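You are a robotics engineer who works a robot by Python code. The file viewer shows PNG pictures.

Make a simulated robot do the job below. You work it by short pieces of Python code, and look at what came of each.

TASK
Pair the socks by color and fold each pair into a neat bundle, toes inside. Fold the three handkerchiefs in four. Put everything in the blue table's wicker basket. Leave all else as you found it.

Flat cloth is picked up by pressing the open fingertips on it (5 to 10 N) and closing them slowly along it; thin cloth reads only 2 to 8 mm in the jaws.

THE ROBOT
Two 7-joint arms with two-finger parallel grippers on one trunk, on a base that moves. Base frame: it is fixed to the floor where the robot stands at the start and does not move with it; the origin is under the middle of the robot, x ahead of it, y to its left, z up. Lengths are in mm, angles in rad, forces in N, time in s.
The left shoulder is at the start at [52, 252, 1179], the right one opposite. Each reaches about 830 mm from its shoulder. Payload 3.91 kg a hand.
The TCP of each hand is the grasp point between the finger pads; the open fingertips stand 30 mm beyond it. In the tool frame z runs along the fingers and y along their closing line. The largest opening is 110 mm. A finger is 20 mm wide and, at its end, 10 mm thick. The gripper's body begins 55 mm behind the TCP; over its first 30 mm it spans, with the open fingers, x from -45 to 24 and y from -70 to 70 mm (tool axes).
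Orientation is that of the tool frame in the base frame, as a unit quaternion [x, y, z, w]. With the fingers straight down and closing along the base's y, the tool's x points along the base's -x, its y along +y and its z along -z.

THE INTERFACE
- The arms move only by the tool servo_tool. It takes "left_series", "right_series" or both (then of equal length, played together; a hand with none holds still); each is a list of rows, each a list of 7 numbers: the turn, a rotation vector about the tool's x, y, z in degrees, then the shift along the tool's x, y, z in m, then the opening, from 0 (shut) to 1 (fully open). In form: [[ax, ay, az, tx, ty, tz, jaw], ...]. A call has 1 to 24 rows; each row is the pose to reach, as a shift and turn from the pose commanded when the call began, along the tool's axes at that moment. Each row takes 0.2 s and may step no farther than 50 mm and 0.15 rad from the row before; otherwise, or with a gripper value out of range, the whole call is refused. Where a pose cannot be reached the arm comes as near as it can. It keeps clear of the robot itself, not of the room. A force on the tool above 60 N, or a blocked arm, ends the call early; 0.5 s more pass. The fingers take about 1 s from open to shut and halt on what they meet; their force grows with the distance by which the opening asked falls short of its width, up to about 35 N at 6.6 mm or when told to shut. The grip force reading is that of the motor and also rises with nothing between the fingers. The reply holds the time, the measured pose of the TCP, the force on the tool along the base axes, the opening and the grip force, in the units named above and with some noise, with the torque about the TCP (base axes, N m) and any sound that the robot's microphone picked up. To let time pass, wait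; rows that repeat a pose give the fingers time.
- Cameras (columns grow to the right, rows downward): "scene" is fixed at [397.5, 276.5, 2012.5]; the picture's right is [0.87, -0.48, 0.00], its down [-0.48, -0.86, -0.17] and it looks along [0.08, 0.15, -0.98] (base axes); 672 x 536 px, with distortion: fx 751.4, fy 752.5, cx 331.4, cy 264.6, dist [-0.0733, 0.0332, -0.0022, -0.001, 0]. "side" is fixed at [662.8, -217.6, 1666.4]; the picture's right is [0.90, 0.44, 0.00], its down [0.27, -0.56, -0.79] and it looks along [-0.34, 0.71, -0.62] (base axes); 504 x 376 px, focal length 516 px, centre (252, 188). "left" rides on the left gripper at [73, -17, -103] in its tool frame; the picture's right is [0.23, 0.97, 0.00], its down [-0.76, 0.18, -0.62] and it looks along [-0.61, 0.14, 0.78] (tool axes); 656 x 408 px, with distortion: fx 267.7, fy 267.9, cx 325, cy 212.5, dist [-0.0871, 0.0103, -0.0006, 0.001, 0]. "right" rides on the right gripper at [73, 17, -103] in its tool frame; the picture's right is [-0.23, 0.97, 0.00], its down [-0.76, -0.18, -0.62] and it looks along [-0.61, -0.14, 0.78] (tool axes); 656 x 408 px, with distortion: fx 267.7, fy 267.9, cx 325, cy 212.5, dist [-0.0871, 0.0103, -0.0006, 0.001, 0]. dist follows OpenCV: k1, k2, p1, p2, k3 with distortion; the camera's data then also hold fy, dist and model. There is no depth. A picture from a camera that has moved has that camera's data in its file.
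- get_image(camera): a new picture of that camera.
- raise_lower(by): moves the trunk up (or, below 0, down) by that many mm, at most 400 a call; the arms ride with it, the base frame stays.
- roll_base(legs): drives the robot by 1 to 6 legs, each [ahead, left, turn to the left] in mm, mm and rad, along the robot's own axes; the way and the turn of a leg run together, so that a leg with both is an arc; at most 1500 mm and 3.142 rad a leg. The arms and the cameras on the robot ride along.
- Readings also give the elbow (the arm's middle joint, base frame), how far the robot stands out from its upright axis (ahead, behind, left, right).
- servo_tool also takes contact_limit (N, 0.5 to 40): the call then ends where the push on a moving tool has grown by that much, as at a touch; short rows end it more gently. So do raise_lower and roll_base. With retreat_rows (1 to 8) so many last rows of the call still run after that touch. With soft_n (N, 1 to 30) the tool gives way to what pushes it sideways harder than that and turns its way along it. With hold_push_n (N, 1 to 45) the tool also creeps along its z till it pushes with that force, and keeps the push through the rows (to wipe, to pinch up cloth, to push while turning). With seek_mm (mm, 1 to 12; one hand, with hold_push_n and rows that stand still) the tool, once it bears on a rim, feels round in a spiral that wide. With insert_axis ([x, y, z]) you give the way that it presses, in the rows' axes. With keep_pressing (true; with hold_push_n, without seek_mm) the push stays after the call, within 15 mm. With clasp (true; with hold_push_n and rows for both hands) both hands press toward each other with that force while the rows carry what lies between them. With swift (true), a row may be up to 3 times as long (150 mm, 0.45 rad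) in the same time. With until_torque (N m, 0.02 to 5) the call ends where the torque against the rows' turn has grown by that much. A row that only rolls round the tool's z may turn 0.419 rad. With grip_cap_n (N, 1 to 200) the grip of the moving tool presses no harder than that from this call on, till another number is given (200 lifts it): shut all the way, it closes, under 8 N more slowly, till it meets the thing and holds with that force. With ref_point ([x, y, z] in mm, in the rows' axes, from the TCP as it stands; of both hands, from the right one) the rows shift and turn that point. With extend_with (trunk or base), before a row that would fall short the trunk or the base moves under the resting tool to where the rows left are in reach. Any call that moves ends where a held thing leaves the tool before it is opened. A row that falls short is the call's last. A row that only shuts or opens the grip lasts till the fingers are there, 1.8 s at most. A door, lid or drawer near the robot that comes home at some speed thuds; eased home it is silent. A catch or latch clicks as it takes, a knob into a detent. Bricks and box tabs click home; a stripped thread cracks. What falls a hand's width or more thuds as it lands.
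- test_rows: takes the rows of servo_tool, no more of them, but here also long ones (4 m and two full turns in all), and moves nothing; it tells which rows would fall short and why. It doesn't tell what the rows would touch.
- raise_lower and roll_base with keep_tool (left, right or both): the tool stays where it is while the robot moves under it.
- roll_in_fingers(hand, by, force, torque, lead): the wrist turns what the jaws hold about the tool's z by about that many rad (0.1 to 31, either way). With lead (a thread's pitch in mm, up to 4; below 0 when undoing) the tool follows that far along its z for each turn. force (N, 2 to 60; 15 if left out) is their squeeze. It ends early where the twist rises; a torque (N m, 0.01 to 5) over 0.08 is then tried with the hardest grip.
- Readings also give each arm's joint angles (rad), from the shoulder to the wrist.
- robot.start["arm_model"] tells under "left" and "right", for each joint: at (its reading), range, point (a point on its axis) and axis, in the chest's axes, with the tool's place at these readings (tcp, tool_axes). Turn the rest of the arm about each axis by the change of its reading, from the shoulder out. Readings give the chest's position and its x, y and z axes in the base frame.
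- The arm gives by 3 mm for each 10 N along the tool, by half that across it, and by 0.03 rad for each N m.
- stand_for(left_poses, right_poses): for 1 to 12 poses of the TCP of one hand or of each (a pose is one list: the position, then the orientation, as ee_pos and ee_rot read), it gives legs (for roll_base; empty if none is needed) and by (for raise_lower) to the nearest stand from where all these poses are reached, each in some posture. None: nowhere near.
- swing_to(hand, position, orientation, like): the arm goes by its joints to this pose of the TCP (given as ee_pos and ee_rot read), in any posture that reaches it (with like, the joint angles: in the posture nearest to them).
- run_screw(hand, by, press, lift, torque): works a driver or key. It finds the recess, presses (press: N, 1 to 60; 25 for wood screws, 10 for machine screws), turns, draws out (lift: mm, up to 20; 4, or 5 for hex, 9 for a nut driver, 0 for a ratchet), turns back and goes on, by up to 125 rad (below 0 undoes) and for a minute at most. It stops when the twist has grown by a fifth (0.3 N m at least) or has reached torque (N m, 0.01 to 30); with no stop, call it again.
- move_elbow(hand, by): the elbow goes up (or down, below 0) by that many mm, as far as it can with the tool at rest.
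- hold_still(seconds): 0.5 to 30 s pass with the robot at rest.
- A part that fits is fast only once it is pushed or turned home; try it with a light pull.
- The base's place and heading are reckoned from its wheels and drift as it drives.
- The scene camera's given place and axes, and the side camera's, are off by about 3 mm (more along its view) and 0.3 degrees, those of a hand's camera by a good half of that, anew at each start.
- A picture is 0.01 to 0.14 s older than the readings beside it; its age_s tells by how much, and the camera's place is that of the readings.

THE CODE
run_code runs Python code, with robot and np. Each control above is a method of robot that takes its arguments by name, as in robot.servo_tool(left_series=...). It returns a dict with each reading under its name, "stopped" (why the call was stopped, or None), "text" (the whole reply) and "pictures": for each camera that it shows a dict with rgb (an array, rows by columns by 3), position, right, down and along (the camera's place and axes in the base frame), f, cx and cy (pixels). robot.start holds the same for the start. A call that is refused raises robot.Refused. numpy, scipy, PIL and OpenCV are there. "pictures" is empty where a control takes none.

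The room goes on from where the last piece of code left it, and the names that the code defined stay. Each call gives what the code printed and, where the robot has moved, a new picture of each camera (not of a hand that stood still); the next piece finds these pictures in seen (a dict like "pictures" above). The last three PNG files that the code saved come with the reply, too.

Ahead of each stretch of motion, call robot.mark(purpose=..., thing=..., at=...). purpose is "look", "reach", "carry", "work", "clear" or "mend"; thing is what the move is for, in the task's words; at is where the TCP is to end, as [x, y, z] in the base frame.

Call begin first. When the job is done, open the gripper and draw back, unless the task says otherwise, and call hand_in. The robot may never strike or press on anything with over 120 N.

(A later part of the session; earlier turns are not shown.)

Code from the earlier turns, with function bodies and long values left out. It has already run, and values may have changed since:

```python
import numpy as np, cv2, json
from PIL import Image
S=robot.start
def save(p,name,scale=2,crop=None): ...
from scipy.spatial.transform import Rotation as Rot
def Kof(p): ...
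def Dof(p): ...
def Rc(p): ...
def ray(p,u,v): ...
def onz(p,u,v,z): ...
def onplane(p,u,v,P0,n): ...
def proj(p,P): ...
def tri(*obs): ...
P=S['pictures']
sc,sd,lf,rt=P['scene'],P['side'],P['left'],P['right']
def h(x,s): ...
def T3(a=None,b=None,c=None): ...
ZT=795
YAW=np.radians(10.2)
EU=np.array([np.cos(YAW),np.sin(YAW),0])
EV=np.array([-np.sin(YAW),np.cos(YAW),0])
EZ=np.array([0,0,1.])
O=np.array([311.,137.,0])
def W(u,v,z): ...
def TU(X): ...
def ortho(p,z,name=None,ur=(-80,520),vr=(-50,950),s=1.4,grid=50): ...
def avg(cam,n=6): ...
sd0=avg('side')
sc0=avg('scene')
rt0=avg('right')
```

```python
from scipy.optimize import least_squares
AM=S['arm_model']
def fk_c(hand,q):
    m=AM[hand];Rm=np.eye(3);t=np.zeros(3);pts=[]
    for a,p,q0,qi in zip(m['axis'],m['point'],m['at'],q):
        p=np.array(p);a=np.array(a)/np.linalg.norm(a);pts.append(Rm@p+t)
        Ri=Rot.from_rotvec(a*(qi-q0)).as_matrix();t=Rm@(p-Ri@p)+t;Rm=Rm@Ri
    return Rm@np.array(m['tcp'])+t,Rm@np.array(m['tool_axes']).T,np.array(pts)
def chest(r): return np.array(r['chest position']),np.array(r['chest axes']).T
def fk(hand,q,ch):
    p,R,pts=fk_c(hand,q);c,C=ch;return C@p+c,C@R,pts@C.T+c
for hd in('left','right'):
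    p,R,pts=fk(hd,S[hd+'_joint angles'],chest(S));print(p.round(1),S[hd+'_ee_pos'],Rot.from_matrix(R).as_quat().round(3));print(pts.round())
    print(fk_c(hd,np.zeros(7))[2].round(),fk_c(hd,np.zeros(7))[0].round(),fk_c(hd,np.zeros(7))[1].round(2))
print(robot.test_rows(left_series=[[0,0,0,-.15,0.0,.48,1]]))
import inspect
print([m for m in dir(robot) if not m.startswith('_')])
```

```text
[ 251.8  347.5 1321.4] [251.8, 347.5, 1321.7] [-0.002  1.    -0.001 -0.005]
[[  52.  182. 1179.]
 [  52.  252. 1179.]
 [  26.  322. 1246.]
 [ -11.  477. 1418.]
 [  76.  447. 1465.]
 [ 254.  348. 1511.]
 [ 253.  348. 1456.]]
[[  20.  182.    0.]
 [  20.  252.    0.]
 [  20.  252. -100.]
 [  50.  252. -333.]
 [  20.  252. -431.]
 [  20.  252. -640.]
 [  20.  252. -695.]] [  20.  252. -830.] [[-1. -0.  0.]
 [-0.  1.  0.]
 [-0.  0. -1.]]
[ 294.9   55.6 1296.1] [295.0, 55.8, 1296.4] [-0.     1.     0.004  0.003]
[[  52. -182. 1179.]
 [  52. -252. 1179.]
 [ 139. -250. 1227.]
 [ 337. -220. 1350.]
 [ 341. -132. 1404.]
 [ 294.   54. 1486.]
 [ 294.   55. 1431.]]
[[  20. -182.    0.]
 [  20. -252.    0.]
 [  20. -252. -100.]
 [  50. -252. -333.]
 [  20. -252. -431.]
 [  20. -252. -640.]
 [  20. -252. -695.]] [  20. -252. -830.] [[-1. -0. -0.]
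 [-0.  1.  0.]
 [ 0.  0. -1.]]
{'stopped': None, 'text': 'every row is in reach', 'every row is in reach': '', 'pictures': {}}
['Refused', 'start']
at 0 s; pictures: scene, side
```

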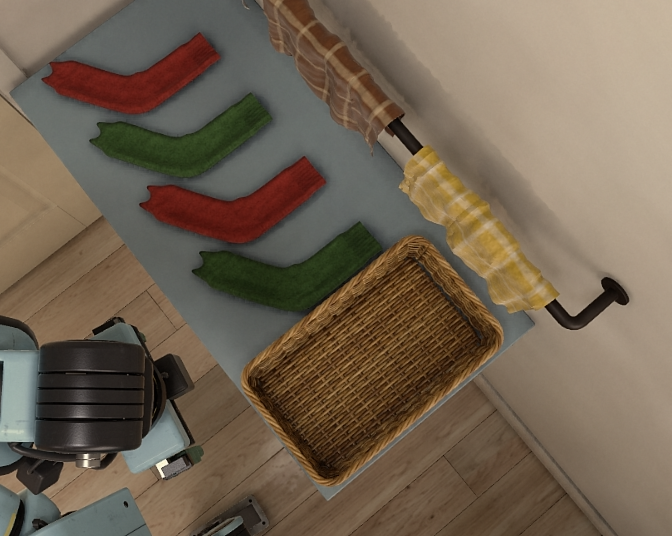

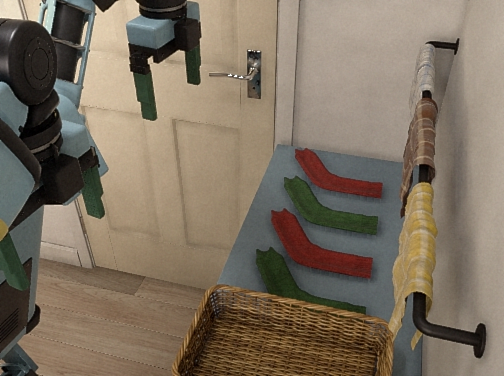

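```python
def axes0(hand):
    m=AM[hand];Rm=np.eye(3);out=[]
    for a,q0 in zip(m['axis'],m['at']):
        a=np.array(a)/np.linalg.norm(a);out.append(Rm@a);Rm=Rm@Rot.from_rotvec(-a*q0).as_matrix()
    return np.array(out).round(2)
AX={hd:axes0(hd) for hd in('left','right')};print(AX)
def rv(a,q): return Rot.from_rotvec(np.array(a)*q).as_matrix()
def dec(Rm,a):
    L=''.join('XYZ'[np.argmax(abs(x))] for x in a);sg=np.array([np.sign(x[np.argmax(abs(x))]) for x in a])
    e=Rot.from_matrix(Rm).as_euler(L)
    e2=np.array([e[0]+np.pi,(-e[1] if L[0]==L[2] else np.pi-e[1]),e[2]+np.pi])
    return [((x*sg+np.pi)%(2*np.pi)-np.pi) for x in(e,e2)]
R0=np.diag([-1.,1,-1])
def ik_all(hand,pos,R,ch,n=72,margin=0.03):
    c,C=ch;p=C.T@(np.array(pos)-c);Rt=C.T@R;sgn=1 if hand=='left' else -1
    Sh=np.array([20,252*sgn,0.]);w=p-190*Rt[:,2]-Sh;d=np.linalg.norm(w);a=AX[hand]
    e0=np.array([30,0,-333.]);f0=np.array([-30,0,-307.])
    qs=np.linspace(0.19,2.513,600);ds=np.array([np.linalg.norm(e0+rv(a[3],q)@f0) for q in qs[::20]]);
    from scipy.optimize import brentq
    g=lambda q:np.linalg.norm(e0+rv(a[3],q)@f0)-d
    if g(0.19)*g(2.513)>0: return []
    q4=brentq(g,0.19,2.513);w0=e0+rv(a[3],q4)@f0
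    Ra=Rot.align_vectors([w/d],[w0/d])[0].as_matrix();rg=np.array(AM[hand]['range']);out=[]
    for s in np.linspace(-np.pi,np.pi,n,endpoint=False):
        Rs=rv(w/d,s)@Ra;Rw=(Rs@rv(a[3],q4)).T@Rt@R0.T
        for q123 in dec(Rs,a[:3]):
            for q567 in dec(Rw,a[4:]):
                q=np.r_[q123,q4,q567];mg=np.min(np.minimum(q-rg[:,0],rg[:,1]-q))
                if mg>margin: out.append((q,C@(Sh+Rs@e0)+c,mg))
    return out
CH0=chest(S)
def chest_at(u,v,hd_deg,dz=0):
    Rz=rv(EZ,YAW+np.radians(hd_deg));return W(u,v,0)+Rz@(CH0[0]+[0,0,dz]),Rz@CH0[1]
RT=np.array([EU,EV,EZ]).T
def ori(yaw=0,lean=0,leandir=0):
    # yaw: turn about vertical in table axes (0: closing along v, camera toward robot); lean: fingers point toward table direction leandir by so many degrees
    ld=np.radians(leandir);ax=np.array([np.sin(ld),-np.cos(ld),0])
    return RT@rv(ax,np.radians(lean))@rv(EZ,np.radians(yaw))@R0
def show(hand,tp,R,ch):
    o=ik_all(hand,W(*tp),R,ch,36)
    if not o: print(hand,tp,'none');return
    print(hand,tp,len(o))
    for q,e,mg in o:
        if q[5]>0 or True: print('   ',TU(e).round(),q.round(2),round(mg,2))
o=ik_all('left',S['left_ee_pos'],Rot.from_quat(S['left_ee_rot']).as_matrix(),CH0);print(min(o,key=lambda x:np.linalg.norm(x[0]-S['left_joint angles'])))
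ch=chest_at(-290,430,25)
show('left',(95,830,825),ori(30),ch);show('right',(295,723,825),ori(0,15,45),ch)
```

```text
{'left': array([[ 0., -1.,  0.],
       [ 1.,  0., -0.],
       [-0.,  0.,  1.],
       [-0., -1., -0.],
       [-0., -0.,  1.],
       [ 0., -1., -0.],
       [-0., -0.,  1.]]), 'right': array([[ 0., -1.,  0.],
       [-1.,  0., -0.],
       [-0.,  0., -1.],
       [ 0., -1., -0.],
       [-0.,  0., -1.],
       [ 0., -1., -0.],
       [-0.,  0., -1.]])}
(array([ 0.74496303,  2.34033353,  0.33543308,  1.98492619, -0.55785826,
        1.82146318, -2.59765655]), array([  -4.87421248,  484.40021652, 1412.90679146]), np.float64(0.18566681952670727))
left (95, 830, 825) 22
    [-202.  853.  934.] [ 1.01  0.34 -0.57  1.56  0.61 -1.92  0.66] 0.09
    [-202.  853.  934.] [ 1.01  0.34 -0.57  1.56 -2.53  1.92 -2.48] 0.09
    [-203.  882.  956.] [ 1.09  0.43 -0.73  1.56  0.76 -1.83  0.76] 0.17
    [-203.  882.  956.] [ 1.09  0.43 -0.73  1.56 -2.38  1.83 -2.38] 0.17
    [-202.  906.  982.] [ 1.19  0.51 -0.9   1.56  0.9  -1.74  0.85] 0.27
    [-202.  906.  982.] [ 1.19  0.51 -0.9   1.56 -2.24  1.74 -2.29] 0.27
    [-198.  926. 1011.] [ 1.3   0.57 -1.09  1.56  1.03 -1.64  0.92] 0.37
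    [-198.  926. 1011.] [ 1.3   0.57 -1.09  1.56 -2.11  1.64 -2.22] 0.37
    [-192.  941. 1042.] [ 1.44  0.62 -1.3   1.56  1.15 -1.52  0.98] 0.48
    [-192.  941. 1042.] [ 1.44  0.62 -1.3   1.56 -1.99  1.52 -2.16] 0.48
    [-183.  951. 1075.] [ 1.58  0.64 -1.51  1.56  1.26 -1.4   1.03] 0.6
    [-183.  951. 1075.] [ 1.58  0.64 -1.51  1.56 -1.88  1.4  -2.11] 0.6
    [-171.  954. 1108.] [ 1.73  0.63 -1.73  1.56  1.38 -1.28  1.06] 0.73
    [-171.  954. 1108.] [ 1.73  0.63 -1.73  1.56 -1.76  1.28 -2.08] 0.73
    [-158.  952. 1141.] [ 1.87  0.6  -1.93  1.56  1.49 -1.15  1.08] 0.63
    [-158.  952. 1141.] [ 1.87  0.6  -1.93  1.56 -1.65  1.15 -2.06] 0.63
    [-144.  944. 1173.] [ 1.99  0.55 -2.13  1.56  1.61 -1.03  1.08] 0.43
    [-144.  944. 1173.] [ 1.99  0.55 -2.13  1.56 -1.53  1.03 -2.06] 0.43
    [-129.  930. 1202.] [ 2.1   0.48 -2.31  1.56  1.74 -0.9   1.07] 0.25
    [-129.  930. 1202.] [ 2.1   0.48 -2.31  1.56 -1.4   0.9  -2.08] 0.25
    [-113.  912. 1228.] [ 2.19  0.39 -2.48  1.56  1.88 -0.78  1.03] 0.09
    [-113.  912. 1228.] [ 2.19  0.39 -2.48  1.56 -1.26  0.78 -2.12] 0.09
right (295, 723, 825) 26
    [ 105.  448. 1124.] [ 1.85 -0.25 -2.38  0.51  2.14 -0.88  1.13] 0.16
    [ 105.  448. 1124.] [ 1.85 -0.25 -2.38  0.51 -1.    0.88 -2.01] 0.16
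    [ 108.  443. 1117.] [ 1.82 -0.22 -2.21  0.51  1.96 -0.92  1.16] 0.18
    [ 108.  443. 1117.] [ 1.82 -0.22 -2.21  0.51 -1.18  0.92 -1.98] 0.18
    [ 110.  439. 1110.] [ 1.79 -0.2  -2.05  0.51  1.78 -0.96  1.18] 0.21
    [ 110.  439. 1110.] [ 1.79 -0.2  -2.05  0.51 -1.36  0.96 -1.97] 0.21
    [ 110.  435. 1101.] [ 1.75 -0.18 -1.89  0.51  1.61 -1.01  1.18] 0.22
    [ 110.  435. 1101.] [ 1.75 -0.18 -1.89  0.51 -1.53  1.01 -1.96] 0.22
    [ 110.  432. 1093.] [ 1.7  -0.17 -1.73  0.51  1.44 -1.05  1.18] 0.23
    [ 110.  432. 1093.] [ 1.7  -0.17 -1.73  0.51 -1.7   1.05 -1.96] 0.23
    [ 108.  431. 1084.] [ 1.66 -0.17 -1.57  0.51  1.28 -1.1   1.17] 0.24
    [ 108.  431. 1084.] [ 1.66 -0.17 -1.57  0.51 -1.86  1.1  -1.97] 0.24
    [ 105.  430. 1076.] [ 1.62 -0.17 -1.4   0.51  1.12 -1.14  1.15] 0.23
    [ 105.  430. 1076.] [ 1.62 -0.17 -1.4   0.51 -2.02  1.14 -1.99] 0.23
    [ 101.  431. 1068.] [ 1.58 -0.18 -1.24  0.51  0.96 -1.18  1.13] 0.22
    [ 101.  431. 1068.] [ 1.58 -0.18 -1.24  0.51 -2.18  1.18 -2.02] 0.22
    [  96.  432. 1060.] [ 1.54 -0.2  -1.08  0.51  0.8  -1.21  1.09] 0.21
    [  96.  432. 1060.] [ 1.54 -0.2  -1.08  0.51 -2.34  1.21 -2.05] 0.21
    [  90.  435. 1054.] [ 1.5  -0.22 -0.92  0.51  0.65 -1.24  1.06] 0.18
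    [  90.  435. 1054.] [ 1.5  -0.22 -0.92  0.51 -2.5   1.24 -2.08] 0.18
    [  84.  438. 1048.] [ 1.47 -0.25 -0.76  0.51  0.49 -1.27  1.02] 0.15
    [  84.  438. 1048.] [ 1.47 -0.25 -0.76  0.51 -2.65  1.27 -2.12] 0.15
    [  77.  443. 1044.] [ 1.44 -0.28 -0.59  0.51  0.33 -1.29  0.97] 0.12
    [  77.  443. 1044.] [ 1.44 -0.28 -0.59  0.51 -2.81  1.29 -2.17] 0.05
    [  70.  448. 1042.] [ 1.42 -0.32 -0.43  0.51  0.18 -1.3   0.93] 0.08
    [  63.  453. 1041.] [ 1.4  -0.36 -0.27  0.51  0.02 -1.3   0.88] 0.04
at 0 s; pictures: none, as the robot has not moved
```

```python
for yy in (-100,0,100,150):
    print(yy,[onplane(sd,h(a,3),h(b,3),(0,yy,0),(0,1,0)).round() for a,b in [(120,940),(130,620),(90,1090),(105,1125),(325,510)]])
save(sd0,'a.png',4,(0,150,200,376))
def worst(hand,tp,R,ch):
    o=ik_all(hand,W(*tp),R,ch,24,0.1)
    if not o: return None
    return max(TU(e)[1] for q,e,m in o),o[0][0][3],max(m for q,e,m in o)
import itertools,time
t0=time.time()
for u,v,hd in itertools.product((-260,-320),(300,370,440),(15,30,45,60)):
    ch=chest_at(u,v,hd)
    a=worst('left',(100,815,825),ori(60,10,90),ch);b=worst('right',(275,723,825),ori(90,15,45),ch)
    print(u,v,hd,None if a is None else np.round(a,2),None if b is None else np.round(b,2))
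print(time.time()-t0)
```

```text
-100 [array([ 470., -100., 1425.]), array([ 503., -100., 1518.]), array([ 436., -100., 1352.]), array([ 436., -100., 1338.]), array([ 546., -100., 1552.])]
0 [array([ 305.,    0., 1219.]), array([ 366.,    0., 1391.]), array([ 244.,    0., 1085.]), array([ 243.,    0., 1058.]), array([ 446.,    0., 1454.])]
100 [array([ 141.,  100., 1014.]), array([ 230.,  100., 1265.]), array([ 51., 100., 818.]), array([ 50., 100., 779.]), array([ 347.,  100., 1357.])]
150 [array([ 59., 150., 911.]), array([ 162.,  150., 1202.]), array([-45., 150., 684.]), array([-47., 150., 639.]), array([ 297.,  150., 1308.])]
-260 300 15 [8.7075e+02 1.7000e+00 7.4000e-01] None
-260 300 30 [8.3313e+02 1.4000e+00 6.9000e-01] None
-260 300 45 [7.6556e+02 9.9000e-01 5.9000e-01] [420.65   0.65   0.43]
-260 300 60 None [446.75   1.21   0.82]
-260 370 15 [9.2998e+02 1.8300e+00 6.2000e-01] None
-260 370 30 [8.9332e+02 1.5400e+00 6.8000e-01] [4.303e+02 5.700e-01 2.200e-01]
-260 370 45 [8.3254e+02 1.1900e+00 5.8000e-01] [448.53   1.17   0.74]
-260 370 60 [7.3259e+02 6.5000e-01 1.1000e-01] [501.79   1.53   0.82]
-260 440 15 [9.7988e+02 1.9100e+00 6.0000e-01] None
-260 440 30 [9.4443e+02 1.6400e+00 5.8000e-01] [434.01   1.11   0.55]
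-260 440 45 [8.8847e+02 1.3100e+00 5.0000e-01] [467.94   1.49   0.77]
-260 440 60 [8.0835e+02 9.0000e-01 1.2000e-01] [532.36   1.78   0.74]
-320 300 15 [8.4781e+02 1.4600e+00 7.3000e-01] None
-320 300 30 [7.9569e+02 1.0800e+00 7.5000e-01] None
-320 300 45 None None
-320 300 60 None [537.69   1.     0.91]
-320 370 15 [9.0586e+02 1.5900e+00 6.2000e-01] None
-320 370 30 [8.576e+02 1.250e+00 6.700e-01] None
-320 370 45 [7.7108e+02 7.4000e-01 3.3000e-01] [471.61   0.92   0.71]
-320 370 60 None [532.94   1.35   0.89]
-320 440 15 [9.5439e+02 1.6700e+00 6.9000e-01] None
-320 440 30 [9.0876e+02 1.3500e+00 6.4000e-01] [461.36   0.81   0.48]
-320 440 45 [8.3415e+02 9.3000e-01 3.0000e-01] [501.2    1.29   0.84]
-320 440 60 None [573.31   1.61   0.82]
0.21303200721740723
at 0 s; pictures: a.png
```

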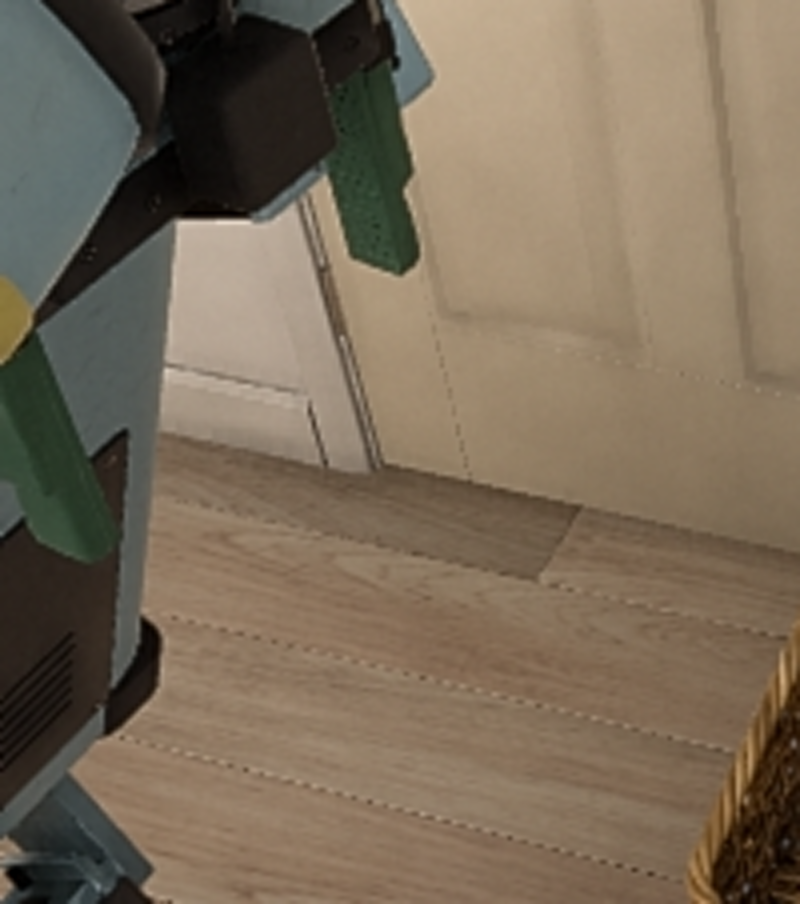

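```python
from scipy.spatial.transform import Slerp, RotationSpline
from scipy.interpolate import PchipInterpolator
def best(hand,tp,R,ch,br=1):
    o=[x for x in ik_all(hand,W(*tp),R,ch,36,0.05) if x[0][5]*br>0]
    if not o: return None
    q,e,m=max(o,key=lambda x:x[2]);return q,TU(e),m,max(TU(x[1])[1] for x in o)
def rep(hand,tp,R,ch,br=1):
    b=best(hand,tp,R,ch,br);print(hand,tp,'NONE' if b is None else f'q{b[0].round(2)} el{b[1].round()} m{b[2]:.2f} vmax{b[3]:.0f}')
for st in [(-250,345,42)]:
    ch=chest_at(*st);print(st)
    for tp in [(110,380,825),(110,670,830),(110,815,825),(110,525,830),(110,525,920)]: rep('left',tp,ori(33),ch)
    for tp in [(280,287,825),(280,578,830),(305,578,825),(275,723,825),(305,432,825)]: rep('right',tp,ori(90),ch)
    rep('right',(275,723,825),ori(90,15,90),ch)
    rep('right',(88,706,825),ori(33),ch);rep('right',(88,560,825),ori(33),ch)
    rep('right',(225,578,840),ori(90,45,180),ch);rep('right',(225,432,840),ori(90,45,180),ch)
    rep('right',(130,630,850),ori(45,45,-45),ch);rep('right',(130,490,850),ori(45,45,-45),ch)
    for y in (0,90): rep('right',(285,90,840),ori(y),ch);rep('right',(285,170,960),ori(y),ch)

# ---- world (fixed cameras) -> robot's reckoned frame correction
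COR={'left':(np.eye(3),np.zeros(3)),'right':(np.eye(3),np.zeros(3))}
ST=dict(S)
def upd(r):
    for k,v in r.items():
        if k!='pictures': ST[k]=v
    return r
def cur(hand):
    Rk,tk=COR[hand];p=Rk.T@(np.array(ST[hand+'_ee_pos'])-tk);R=Rk.T@Rot.from_quat(ST[hand+'_ee_rot']).as_matrix()
    return TU(p),R
def tob(hand,tp,R=None):
    Rk,tk=COR[hand];p=Rk@W(*tp)+tk
    return p if R is None else (p,Rk@R)
JAW={'left':110.,'right':110.}
def stat(r=None):
    r=r or ST
    print('t',r.get('clock'),'stopped',r.get('stopped'))
    for hd in('left','right'):
        print(' ',hd,cur(hd)[0].round(1),'F',ST[hd+'_ft_force'],'w',ST[hd+'_width'],'g',ST[hd+'_gripper_force'],'el',TU(ST[hd+'_elbow']).round(),'q',np.round(ST[hd+'_joint angles'],2))
    known=('clock','left_','right_','trunk','robot x','stands','chest','at ')
    for l in r.get('text','').split('\n'):
        if l and not l.startswith(known): print('  #',l)
def curve(hand,wps,m=200):
    p0,Rs0=cur(hand);ps=[p0];Rs=[Rs0];js=[JAW[hand]]
    for w in wps:
        ps.append(np.array(w[0],float) if w[0] is not None else ps[-1]);Rs.append(w[1] if len(w)>1 and w[1] is not None else Rs[-1]);js.append(w[2] if len(w)>2 and w[2] is not None else js[-1])
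    return np.array(ps),Rot.from_matrix(np.array(Rs)),np.array(js,float)
def plan(L=None,R=None,v=40,w=0.12,n=None,ease=True):
    cs={hd:curve(hd,x) for hd,x in(('left',L),('right',R)) if x}
    seg=np.max([np.maximum.reduce([np.linalg.norm(np.diff(p,axis=0),axis=1)/v,(Rr[:-1].inv()*Rr[1:]).magnitude()/w,np.full(len(p)-1,.3)]) for p,Rr,j in cs.values()],axis=0)
    T=np.r_[0,np.cumsum(seg)];n=n or int(np.ceil(T[-1]))+(1 if ease else 0)
    while True:
        if ease and n>3:
            sp=np.ones(n);sp[0]=.55;sp[-1]=.4;sp[-2]=.8
        else: sp=np.ones(n)
        ts=np.minimum(np.cumsum(sp)/sp.sum()*T[-1],T[-1]);out={};ok=True
        for hd,(p,Rr,j) in cs.items():
            pp=PchipInterpolator(T,p)(ts);rr=Slerp(T,Rr)(ts);jj=np.interp(ts,T,j)
            a=np.vstack([p[:1],pp]);ra=Rot.concatenate([Rr[:1],rr])
            if np.linalg.norm(np.diff(a,axis=0),axis=1).max()>48 or (ra[:-1].inv()*ra[1:]).magnitude().max()>.143: ok=False
            out[hd]=[(pp[i],rr[i].as_matrix(),jj[i]) for i in range(n)]
        if ok: return out
        n+=1
def rows_of(hand,seq):
    p0,Ra=cur(hand);rows=[]
    for p,R,j in seq:
        rows.append([*np.degrees(Rot.from_matrix(Ra.T@R).as_rotvec()).tolist(),*(Ra.T@(W(*p)-W(*p0))/1000).tolist(),float(np.clip(j/110,0,1))])
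    return rows
def play(pl,test=False,quiet=False,**kw):
    n=len(next(iter(pl.values())));k=int(np.ceil(n/24));sz=int(np.ceil(n/k))
    if test:
        idx=np.unique(np.linspace(0,n-1,min(n,24)).round().astype(int))
        print(n,'rows:',robot.test_rows(**{hd+'_series':rows_of(hd,[s[i] for i in idx]) for hd,s in pl.items()})['text']);return
    for i in range(0,n,sz):
        r=upd(robot.servo_tool(**{hd+'_series':rows_of(hd,s[i:i+sz]) for hd,s in pl.items()},**kw))
        for hd,s in pl.items(): JAW[hd]=s[i:i+sz][-1][2]
        if r['stopped']: break
    if not quiet or r['stopped']: stat(r)
    return r
def go(L=None,R=None,v=40,w=0.12,n=None,test=False,ease=True,quiet=False,**kw):
    return play(plan(L,R,v,w,n,ease),test,quiet,**kw)
def mark(purpose,thing,tp,hand='right'): robot.mark(purpose=purpose,thing=thing,at=[float(x) for x in tob(hand,tp).round()])
```

```text
(-250, 345, 42)
left (110, 380, 825) NONE
left (110, 670, 830) q[ 1.67  0.17 -1.65  1.42 -1.84  1.4  -2.02] el[-163.  801. 1081.] m0.58 vmax803
left (110, 815, 825) q[ 1.85  0.25 -1.93  1.13 -1.5   1.17 -2.42] el[-175.  827. 1132.] m0.58 vmax828
left (110, 525, 830) q[ 1.52 -0.07 -1.57  1.46 -2.01  1.55 -1.76] el[-123.  727. 1038.] m0.33 vmax734
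left (110, 525, 920) q[ 1.8  -0.06 -1.61  1.56 -1.73  1.54 -1.67] el[-104.  747. 1124.] m0.34 vmax747
right (280, 287, 825) q[ 0.34  0.87 -0.06  2.09 -2.25  1.81  2.74] el[141.  17. 962.] m0.20 vmax474
right (280, 578, 830) q[ 1.1   0.26 -0.59  1.4  -2.56  1.88  2.84] el[176. 296. 949.] m0.12 vmax311
right (305, 578, 825) q[ 1.14  0.27 -0.6   1.31 -2.54  1.83  2.79] el[185. 299. 959.] m0.17 vmax410
right (275, 723, 825) q[ 1.58 -0.14 -0.97  0.38 -2.3   1.44  2.75] el[ 140.  452. 1075.] m0.25 vmax468
right (305, 432, 825) q[ 0.85  0.62 -0.46  1.77 -2.37  1.88  2.82] el[189. 156. 942.] m0.13 vmax156
right (275, 723, 825) q[ 1.29 -0.01 -0.57  0.91 -2.61  1.47  2.76] el[149. 393. 992.] m0.24 vmax420
right (88, 706, 825) q[ 1.62  0.04 -1.6   1.25 -1.88  1.43 -1.75] el[ 179.  416. 1068.] m0.44 vmax474
right (88, 560, 825) q[ 1.83  0.39 -1.94  1.89 -1.83  1.22 -1.41] el[ 258.  328. 1127.] m0.62 vmax408
right (225, 578, 840) q[ 1.84  0.38 -2.12  0.98 -0.54  1.37  2.56] el[ 257.  330. 1127.] m0.44 vmax357
right (225, 432, 840) q[ 1.94  0.8  -2.2   1.49 -0.69  1.23  2.57] el[ 291.  193. 1157.] m0.37 vmax472
right (130, 630, 850) q[ 1.86 -0.2  -2.12  1.13 -1.64  1.81 -1.84] el[ 133.  473. 1133.] m0.20 vmax491
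right (130, 490, 850) q[ 2.03  0.05 -2.28  1.8  -1.57  1.65 -1.47] el[ 202.  420. 1185.] m0.29 vmax456
right (285, 90, 840) q[ 0.24  2.04 -0.9   2.09 -1.55  0.45 -2.11] el[ 191.  -11. 1306.] m0.43 vmax385
right (285, 170, 960) q[ 0.35  2.3  -0.64  2.25 -1.21  0.66 -2.14] el[ 155.   20. 1386.] m0.26 vmax453
right (285, 90, 840) q[ 1.36  1.89 -1.65  2.09 -1.75  0.92  2.55] el[ 126.  -93. 1221.] m0.43 vmax385
right (285, 170, 960) q[ 0.35  2.3  -0.64  2.25 -1.21  0.66  2.57] el[ 155.   20. 1386.] m0.26 vmax453
at 0 s; pictures: none, as the robot has not moved
```

```python
def vline(obs):
    A=[];b=[]
    for p,(u1,v1),(u2,v2) in obs:
        o,d1=ray(p,u1,v1);_,d2=ray(p,u2,v2);d=(d1[:2]/np.linalg.norm(d1[:2])+d2[:2]/np.linalg.norm(d2[:2]));n=np.array([-d[1],d[0]]);A.append(n);b.append(n@o[:2])
    return TU(np.r_[np.linalg.lstsq(np.array(A),np.array(b),rcond=None)[0],0]).round()
H=lambda a,s:(h(a[0],s),h(a[1],s))
print('frame inner',vline([(sd,H((832,10),3),H((822,440),3)),(lf,H((940,88),2),H((1312,208),2))]))
print('frame outer',vline([(sd,H((897,10),3),H((878,430),3)),(lf,H((928,114),2),H((1312,268),2))]))
print('corner',vline([(sd,H((1400,10),3),H((1335,280),3)),(lf,H((1045,465),2),H((1312,780),2))]))
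def info(hand,tp,R,ch):
    o=[x for x in ik_all(hand,W(*tp),R,ch,24,0.08)]
    if not o: return None
    E=np.array([TU(x[1]) for x in o]);return int(E[:,1].max() if hand=='left' else E[:,0].max()),round(max(x[2] for x in o),2)
for st in itertools.product((-230,-270),(270,310),(22,30,38,45)):
    ch=chest_at(*st)
    print(st,[info('left',tp,ori(33),ch) for tp in [(110,380,825),(110,670,825),(110,815,825)]],[info('right',tp,ori(90,l,90),ch) for tp,l in [((280,287,825),0),((280,432,825),15),((280,578,825),15),((275,723,825),25)]],info('right',(88,706,825),ori(33),ch))
```

```text
frame inner [-17. 913.   0.]
frame outer [ 40. 918.   0.]
corner [442. 906.   0.]
(-230, 270, 22) [(663, np.float64(0.56)), (820, np.float64(0.64)), (838, np.float64(0.79))] [(244, np.float64(0.76)), (240, np.float64(0.76)), (168, np.float64(0.22)), None] None
(-230, 270, 30) [(651, np.float64(0.42)), (800, np.float64(0.76)), (814, np.float64(0.72))] [(272, np.float64(0.63)), (272, np.float64(0.82)), (222, np.float64(0.5)), None] None
(-230, 270, 38) [(631, np.float64(0.29)), (772, np.float64(0.68)), (784, np.float64(0.74))] [(294, np.float64(0.52)), (299, np.float64(0.75)), (264, np.float64(0.73)), None] None
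(-230, 270, 45) [(614, np.float64(0.17)), (745, np.float64(0.62)), (746, np.float64(0.63))] [(309, np.float64(0.42)), (317, np.float64(0.63)), (293, np.float64(0.86)), (214, np.float64(0.5))] (138, np.float64(0.22))
(-230, 310, 22) [(670, np.float64(0.45)), (850, np.float64(0.66)), (875, np.float64(0.77))] [(241, np.float64(0.69)), (244, np.float64(0.84)), (201, np.float64(0.41)), None] None
(-230, 310, 30) [(657, np.float64(0.33)), (830, np.float64(0.71)), (854, np.float64(0.69))] [(266, np.float64(0.58)), (275, np.float64(0.79)), (244, np.float64(0.64)), None] None
(-230, 310, 38) [(640, np.float64(0.19)), (802, np.float64(0.64)), (825, np.float64(0.77))] [(287, np.float64(0.46)), (299, np.float64(0.65)), (280, np.float64(0.83)), (208, np.float64(0.44))] (144, np.float64(0.19))
(-230, 310, 45) [None, (776, np.float64(0.58)), (790, np.float64(0.66))] [(301, np.float64(0.36)), (316, np.float64(0.54)), (305, np.float64(0.88)), (251, np.float64(0.67))] (183, np.float64(0.38))
(-270, 270, 22) [(649, np.float64(0.51)), (804, np.float64(0.68)), (822, np.float64(0.79))] [(205, np.float64(0.75)), (198, np.float64(0.73)), None, None] None
(-270, 270, 30) [(632, np.float64(0.37)), (780, np.float64(0.74)), (793, np.float64(0.7))] [(232, np.float64(0.67)), (232, np.float64(0.85)), (174, np.float64(0.45)), None] None
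(-270, 270, 38) [(609, np.float64(0.21)), (748, np.float64(0.66)), (753, np.float64(0.71))] [(254, np.float64(0.65)), (258, np.float64(0.88)), (221, np.float64(0.71)), None] None
(-270, 270, 45) [None, (715, np.float64(0.5)), (687, np.float64(0.38))] [(269, np.float64(0.55)), (278, np.float64(0.75)), (253, np.float64(0.9)), (151, np.float64(0.41))] (106, np.float64(0.24))
(-270, 310, 22) [(656, np.float64(0.42)), (833, np.float64(0.73)), (860, np.float64(0.75))] [(202, np.float64(0.68)), (204, np.float64(0.83)), (150, np.float64(0.34)), None] None
(-270, 310, 30) [(639, np.float64(0.27)), (810, np.float64(0.7)), (834, np.float64(0.69))] [(227, np.float64(0.71)), (235, np.float64(0.89)), (201, np.float64(0.61)), None] None
(-270, 310, 38) [(618, np.float64(0.11)), (779, np.float64(0.63)), (798, np.float64(0.73))] [(248, np.float64(0.59)), (259, np.float64(0.78)), (238, np.float64(0.85)), (147, np.float64(0.35))] (110, np.float64(0.21))
(-270, 310, 45) [None, (748, np.float64(0.47)), (752, np.float64(0.48))] [(261, np.float64(0.49)), (276, np.float64(0.66)), (266, np.float64(0.92)), (206, np.float64(0.65))] (154, np.float64(0.42))
at 0 s; pictures: none, as the robot has not moved
```

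```python
st=(-245,305,40);ch=chest_at(*st)
print([info('left',tp,ori(33,l,33),ch) for tp,l in [((110,380,825),0),((110,380,825),12),((110,670,825),0),((115,805,825),0)]],[info('right',tp,ori(90,l,90),ch) for tp,l in [((280,287,825),0),((280,432,825),0),((280,578,825),0),((275,723,825),20)]],info('right',(88,706,825),ori(33),ch))
def legs_to(u,v,hd):
    x,y,th=ST['robot x, y, heading'];Rk,tk=COR['right'];t=Rk@W(u,v,0)+tk;d=rv(EZ,-th)@(t-[x,y,0]);dth=YAW+np.radians(hd)+Rot.from_matrix(Rk).as_rotvec()[2]-th
    return float(d[0]),float(d[1]),float(dth)
a,l,t=legs_to(*st);print(a,l,t)
mark('reach','socks',(110,380,830),'left')
r=upd(robot.roll_base(legs=[[a,l,0],[0,0,t]]));print(r['text'])
```

```text
[(627, np.float64(0.14)), (625, np.float64(0.15)), (783, np.float64(0.66)), (798, np.float64(0.73))] [(278, np.float64(0.48)), (289, np.float64(0.64)), (251, np.float64(0.71)), (180, np.float64(0.39))] (138, np.float64(0.23))
15.653716453085012 392.4784415776812 0.8751552845011534
clock: 6.2
left_ee_pos: [-85.5, 819.0, 1321.6]
left_ee_rot: [-0.422, 0.907, -0.004, -0.003]
left_ft_force: [0.0, 0.1, -0.1]
left_torque: [-0.02, 0.01, 0.0]
left_width: 109.9
left_gripper_force: 0.0
left_joint angles: [0.761, 2.372, 0.3, 1.986, -0.546, 1.803, -2.628]
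left_elbow: [-354.1, 702.0, 1417.9]
right_ee_pos: [165.0, 663.5, 1296.3]
right_ee_rot: [-0.422, 0.907, 0.005, 0.0]
right_ft_force: [-1.0, 0.1, 0.0]
right_torque: [-0.01, -0.12, -0.01]
right_width: 109.9
right_gripper_force: 0.1
right_joint angles: [2.459, -0.017, -1.098, 1.566, -1.033, 1.97, -1.326]
right_elbow: [403.0, 518.0, 1350.0]
trunk travel left (down, up): [-439.0, 76.0]
robot x, y, heading: [13.7, 403.2, 0.868]
stands out: [410.0, 280.0, 560.0, 320.0]
chest position: [38.7, 427.8, 1186.9]
chest axes: [[0.5973, 0.7068, -0.379], [-0.7638, 0.6455, -0.0001], [0.2446, 0.2896, 0.9254]]
at 6 s; pictures: scene, right, left, side
```

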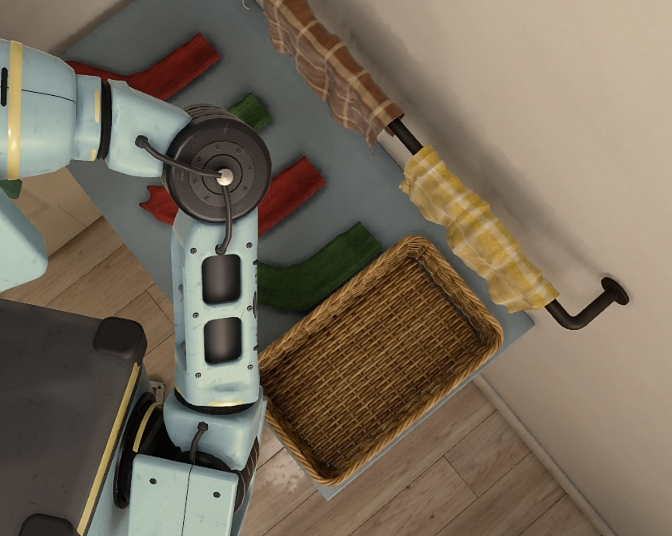

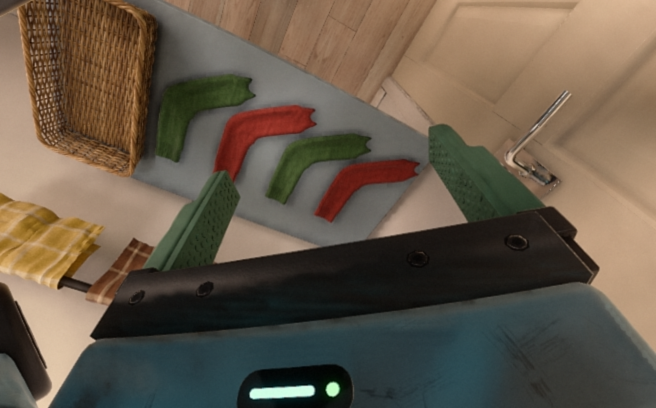

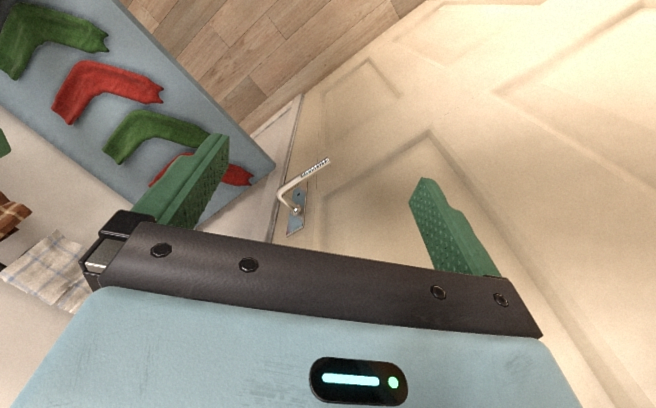

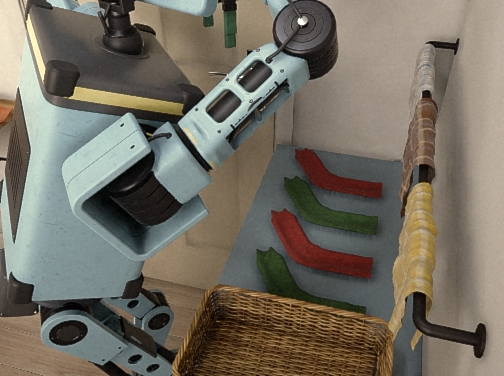

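```python
rt1=avg('right');lf1=avg('left')
def blend(p,z,name,ref=None,**k):
    a=ortho(p,z,None,**k);b=ortho(ref or sc0,z,None,**{**k,'grid':0})
    hsv=cv2.cvtColor(b,cv2.COLOR_RGB2HSV);m=(hsv[...,1]>90).astype('u1');cs,_=cv2.findContours(m,cv2.RETR_LIST,cv2.CHAIN_APPROX_NONE)
    cv2.drawContours(a,[c for c in cs if len(c)>200],-1,(255,255,0),1);Image.fromarray(a).save(name)
blend(rt1,800,'a.png');blend(lf1,800,'b.png')
for n,o in dict(tip=[(rt1,569,93),(lf1,329,160),(sd0,h(628,3),h(222,3))],bend=[(rt1,509,158),(lf1,280,192),(sd0,h(750,3),h(233,3))]).items():
    X,e=tri(*o);print(n,TU(X).round(),e)
print('brown corner',TU(tri((rt1,134,238),(sc0,h(745,2),h(310,2)))[0]).round())
save(rt1,'c.png',4,(0,170,200,330))
```

```text
tip [-195.  853. 1023.] [8.1, 3.8, 5.1]
bend [ -80.  855. 1022.] [8.3, 7.9, 3.8]
brown corner [ 356.  337. 1044.]
at 6 s; pictures: a.png, b.png, c.png
```

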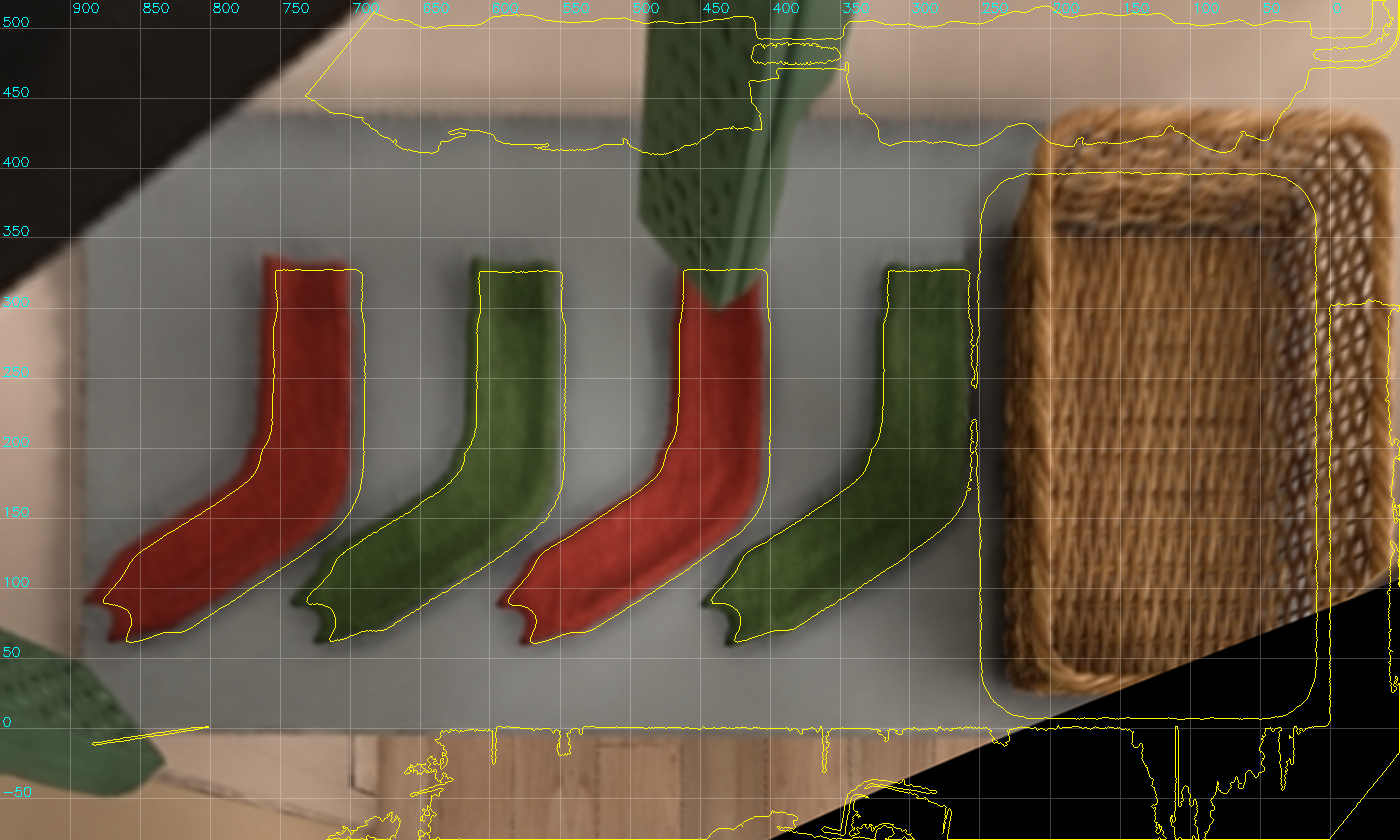

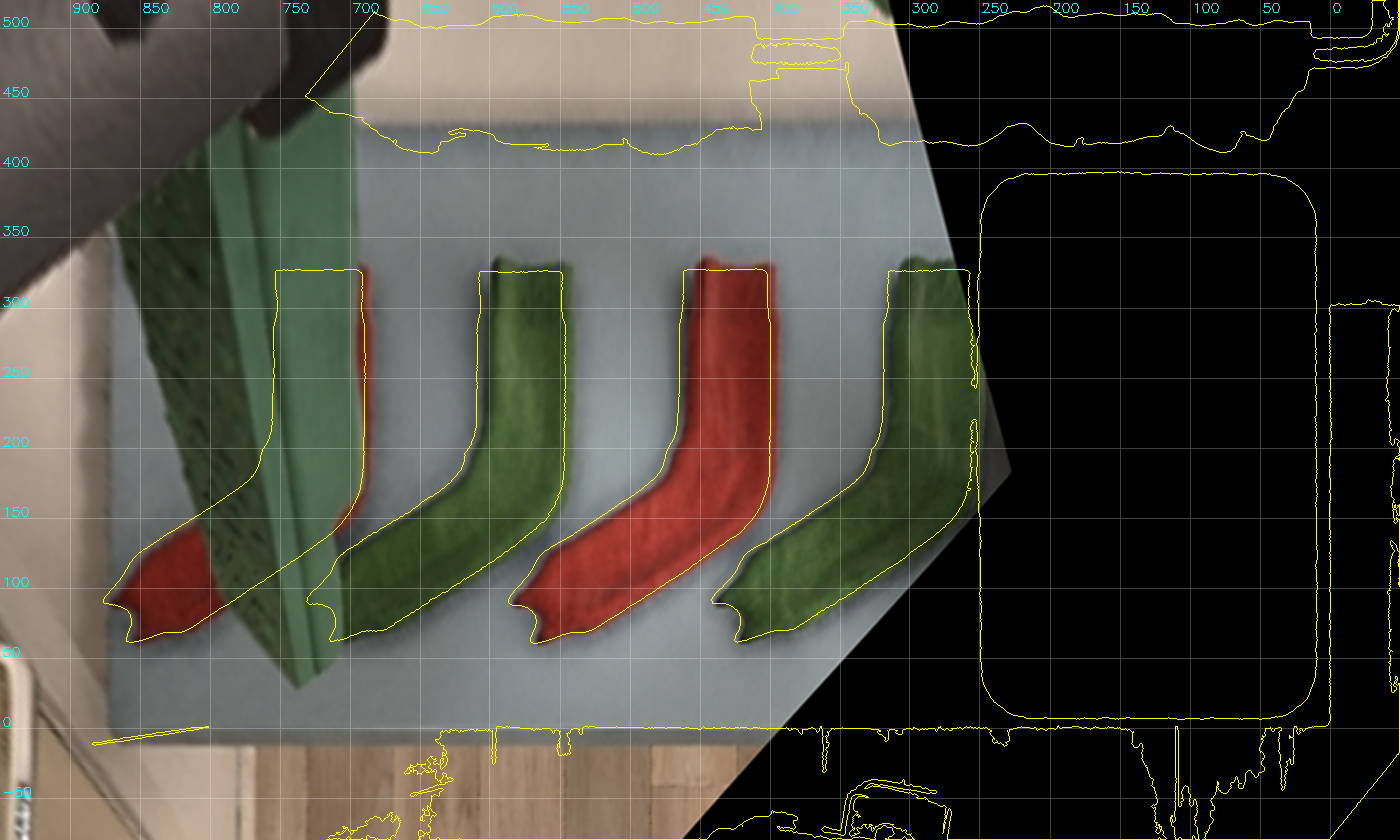

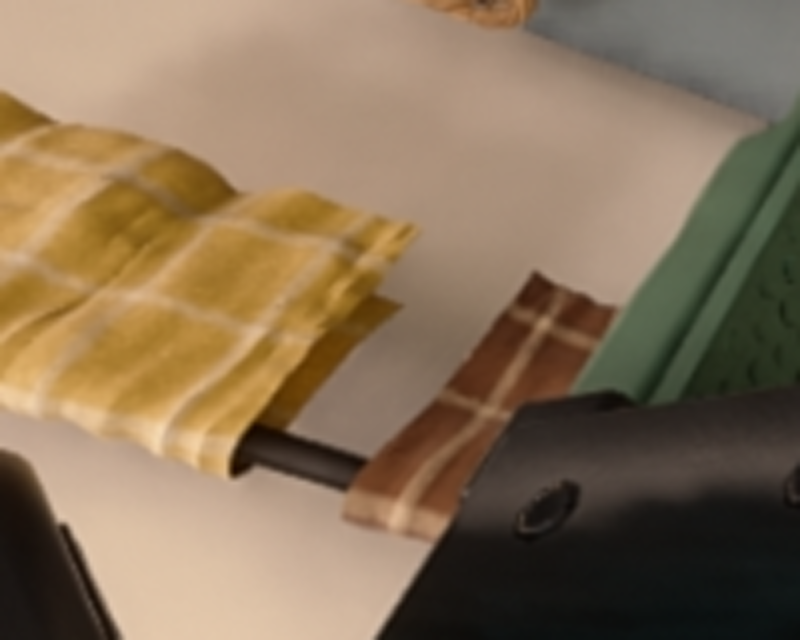

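```python
def jac(hand,q,ch):
    p,R,_=fk(hand,q,ch);J=np.zeros((6,7))
    for i in range(7):
        d=np.zeros(7);d[i]=1e-4;p2,R2,_=fk(hand,q+d,ch);J[:3,i]=(p2-p)/1e-4/300;J[3:,i]=Rot.from_matrix(R2@R.T).as_rotvec()/1e-4
    return p,R,J
def sim(pl,every=3,q0=None):
    ch=chest(ST)
    for hd,seq in pl.items():
        q=np.array(ST[hd+'_joint angles'] if q0 is None else q0[hd]);rg=np.array(AM[hd]['range']);mid=rg.mean(1);hw=(rg[:,1]-rg[:,0])/2
        for i,(tp,R,j) in enumerate(seq):
            pt,Rt=tob(hd,tp,R)
            for k in range(6):
                p,Rq,J=jac(hd,q,ch);e=np.r_[(pt-p)/300,Rot.from_matrix(Rt@Rq.T).as_rotvec()]
                Jp=J.T@np.linalg.inv(J@J.T+1e-4*np.eye(6));x=(q-mid)/hw
                q=np.clip(q+Jp@e+(np.eye(7)-Jp@J)@(-0.08*x**5),rg[:,0],rg[:,1])
            p,Rq,pts=fk(hd,q,ch)
            if i%every==0 or i==len(seq)-1: print(hd,i,tp.round(),'err',round(np.linalg.norm(p-pt),1),'el',TU(pts[3]).round(),'wr',TU(pts[5]).round(),q.round(2))
stat()
pl=plan(L=[((-60,600,1130),ori(38),85),((108,383,900),ori(33),52)],R=[((150,370,1120),ori(-25),85),((275,289,900),ori(-90,8,-90),52)],v=42)
play(pl,test=True);sim(pl)
```

```text
t 6.2 stopped None
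  left [-269.5  741.4 1321.6] F [0.0, 0.1, -0.1] w 109.9 g 0.0 el [-555.  674. 1418.] q [ 0.76  2.37  0.3   1.99 -0.55  1.8  -2.63]
  right [ -50.5  544.  1296.3] F [-1.0, 0.1, 0.0] w 109.9 g 0.1 el [ 158.  359. 1350.] q [ 2.46 -0.02 -1.1   1.57 -1.03  1.97 -1.33]
20 rows: left hand would fall short: row 11, 12, 13, 14, 15, 16, 17, 18, 19, 20 (row 11: joint 2 at its end (1 is at the shoulder); short by 37.0 mm and 0.017 rad; another posture of the arm reaches the last pose; with extend_with the robot looks for a place from which the rows are in reach)
left 0 [-256.  735. 1311.] err 0.0 el [-547.  695. 1411.] wr [-255.  737. 1501.] [ 0.69  2.32  0.4   2.02 -0.57  1.79 -2.54]
left 3 [-184.  695. 1253.] err 0.0 el [-490.  732. 1422.] wr [-184.  697. 1443.] [ 0.39  2.33  0.67  2.16 -0.6   1.56 -2.29]
left 6 [-117.  649. 1190.] err 0.0 el [-402.  757. 1431.] wr [-117.  649. 1381.] [ 0.05  2.46  0.92  2.23 -0.7   1.33 -2.04]
left 9 [ -55.  596. 1125.] err 14.6 el [-308.  791. 1393.] wr [ -64.  616. 1322.] [-0.33  2.57  1.16  2.22 -0.92  1.23 -1.73]
left 12 [   2.  535. 1056.] err 82.5 el [-257.  831. 1305.] wr [ -26.  631. 1266.] [-0.72  2.57  1.36  2.14 -1.23  1.28 -1.45]
left 15 [ 56. 466. 982.] err 183.9 el [-238.  847. 1225.] wr [  -0.  654. 1186.] [-1.01  2.57  1.4   2.07 -1.49  1.35 -1.25]
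left 18 [102. 394. 911.] err 294.8 el [-235.  849. 1182.] wr [   8.  669. 1122.] [-1.15  2.57  1.36  2.   -1.68  1.37 -1.08]
left 19 [108. 383. 900.] err 311.3 el [-235.  849. 1181.] wr [   8.  671. 1118.] [-1.15  2.57  1.34  1.99 -1.7   1.36 -1.06]
right 0 [ -36.  531. 1287.] err 0.0 el [ 172.  333. 1361.] wr [ -36.  529. 1477.] [ 2.5   0.07 -1.18  1.64 -0.97  1.89 -1.3 ]
right 3 [  36.  465. 1234.] err 0.0 el [ 232.  237. 1351.] wr [  36.  464. 1424.] [ 2.51  0.42 -1.35  1.97 -0.92  1.75 -1.04]
right 6 [ 100.  409. 1176.] err 0.0 el [ 265.  153. 1313.] wr [ 100.  409. 1366.] [ 2.46  0.71 -1.46  2.19 -1.    1.69 -0.81]
right 9 [ 154.  367. 1115.] err 0.0 el [ 274.   86. 1267.] wr [ 153.  368. 1305.] [ 2.37  0.94 -1.57  2.3  -1.17  1.66 -0.61]
right 12 [ 200.  334. 1050.] err 0.0 el [ 271.   44. 1226.] wr [ 197.  343. 1239.] [ 2.24  1.1  -1.67  2.32 -1.38  1.65 -0.41]
right 15 [241. 307. 980.] err 0.0 el [ 264.   18. 1191.] wr [ 237.  325. 1169.] [ 2.07  1.19 -1.73  2.26 -1.58  1.59 -0.2 ]
right 18 [271. 291. 910.] err 0.0 el [ 262.   14. 1163.] wr [ 271.  316. 1098.] [ 1.89  1.2  -1.76  2.14 -1.72  1.51  0.02]
right 19 [275. 289. 900.] err 0.0 el [ 262.   15. 1158.] wr [ 275.  315. 1088.] [ 1.85  1.2  -1.75  2.11 -1.74  1.5   0.06]
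at 6 s; pictures: scene, side
```

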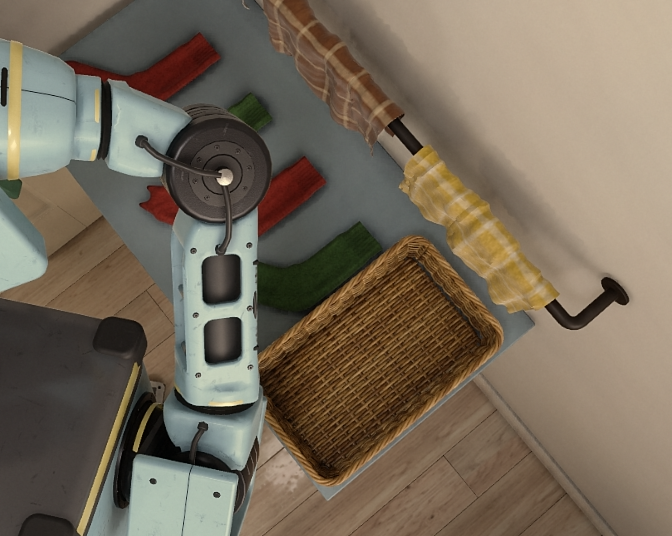

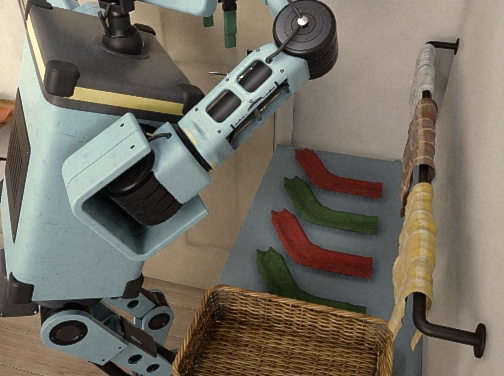

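```python
ch=chest(ST);q0=np.array(ST['left_joint angles'])
def swing_sim(hand,q0,q1,ch,n=11):
    for s in np.linspace(0,1,n):
        p,R,pts=fk(hand,q0+(q1-q0)*s,ch);print(round(s,2),'tcp',TU(p).round(),'el',TU(pts[3]).round(),'wr',TU(pts[5]).round())
for q,e,m in ik_all('left',W(108,383,930),ori(33),ch,36):
    if q[5]>0: print(q.round(2),TU(e).round(),round(m,2))
q1=best('left',(108,383,930),ori(33),ch)[0];swing_sim('left',q0,q1,ch)
print('self motion now')
for q,e,m in ik_all('left',ST['left_ee_pos'],Rot.from_quat(ST['left_ee_rot']).as_matrix(),ch,36):
    if q[5]>0: print(q.round(2),TU(e).round(),round(m,2))
```

```text
[ 1.46 -0.3  -1.35  1.55 -2.09  1.9  -1.56] [ -72.  619. 1035.] 0.11
[ 1.58 -0.28 -1.44  1.55 -1.95  1.78 -1.5 ] [ -63.  634. 1066.] 0.13
[ 1.7  -0.27 -1.54  1.55 -1.83  1.66 -1.46] [ -55.  644. 1099.] 0.14
[ 1.82 -0.27 -1.64  1.55 -1.71  1.54 -1.44] [ -50.  648. 1133.] 0.13
[ 1.94 -0.28 -1.73  1.55 -1.59  1.41 -1.43] [ -46.  646. 1168.] 0.12
[ 2.06 -0.31 -1.83  1.55 -1.46  1.29 -1.43] [ -44.  638. 1203.] 0.1
[ 2.18 -0.34 -1.92  1.55 -1.34  1.16 -1.45] [ -44.  625. 1235.] 0.06
0.0 tcp [-270.  741. 1322.] el [-555.  674. 1418.] wr [-269.  743. 1512.]
0.1 tcp [-288.  804. 1282.] el [-583.  727. 1348.] wr [-319.  830. 1468.]
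0.2 tcp [-281.  851. 1220.] el [-584.  774. 1270.] wr [-333.  901. 1396.]
0.3 tcp [-244.  873. 1148.] el [-555.  813. 1194.] wr [-304.  948. 1312.]
0.4 tcp [-181.  865. 1078.] el [-501.  840. 1127.] wr [-237.  962. 1232.]
0.5 tcp [-103.  825. 1022.] el [-426.  852. 1077.] wr [-144.  937. 1170.]
0.6 tcp [-25. 757. 984.] el [-340.  847. 1048.] wr [ -44.  873. 1133.]
0.7 tcp [ 40. 668. 961.] el [-251.  822. 1038.] wr [  43.  774. 1118.]
0.8 tcp [ 84. 569. 948.] el [-169.  778. 1047.] wr [ 102.  650. 1119.]
0.9 tcp [105. 471. 939.] el [-102.  718. 1069.] wr [ 124.  514. 1123.]
1.0 tcp [108. 383. 930.] el [ -55.  644. 1099.] wr [ 108.  383. 1120.]
self motion now
[ 0.66  2.21  0.51  1.99 -0.61  1.9  -2.47] [-551.  720. 1389.] 0.1
[ 0.75  2.34  0.33  1.99 -0.56  1.82 -2.6 ] [-555.  683. 1413.] 0.19
[ 0.8   2.48  0.2   1.99 -0.5   1.74 -2.73] [-551.  646. 1435.] 0.09
at 6 s; pictures: none, as the robot has not moved
```

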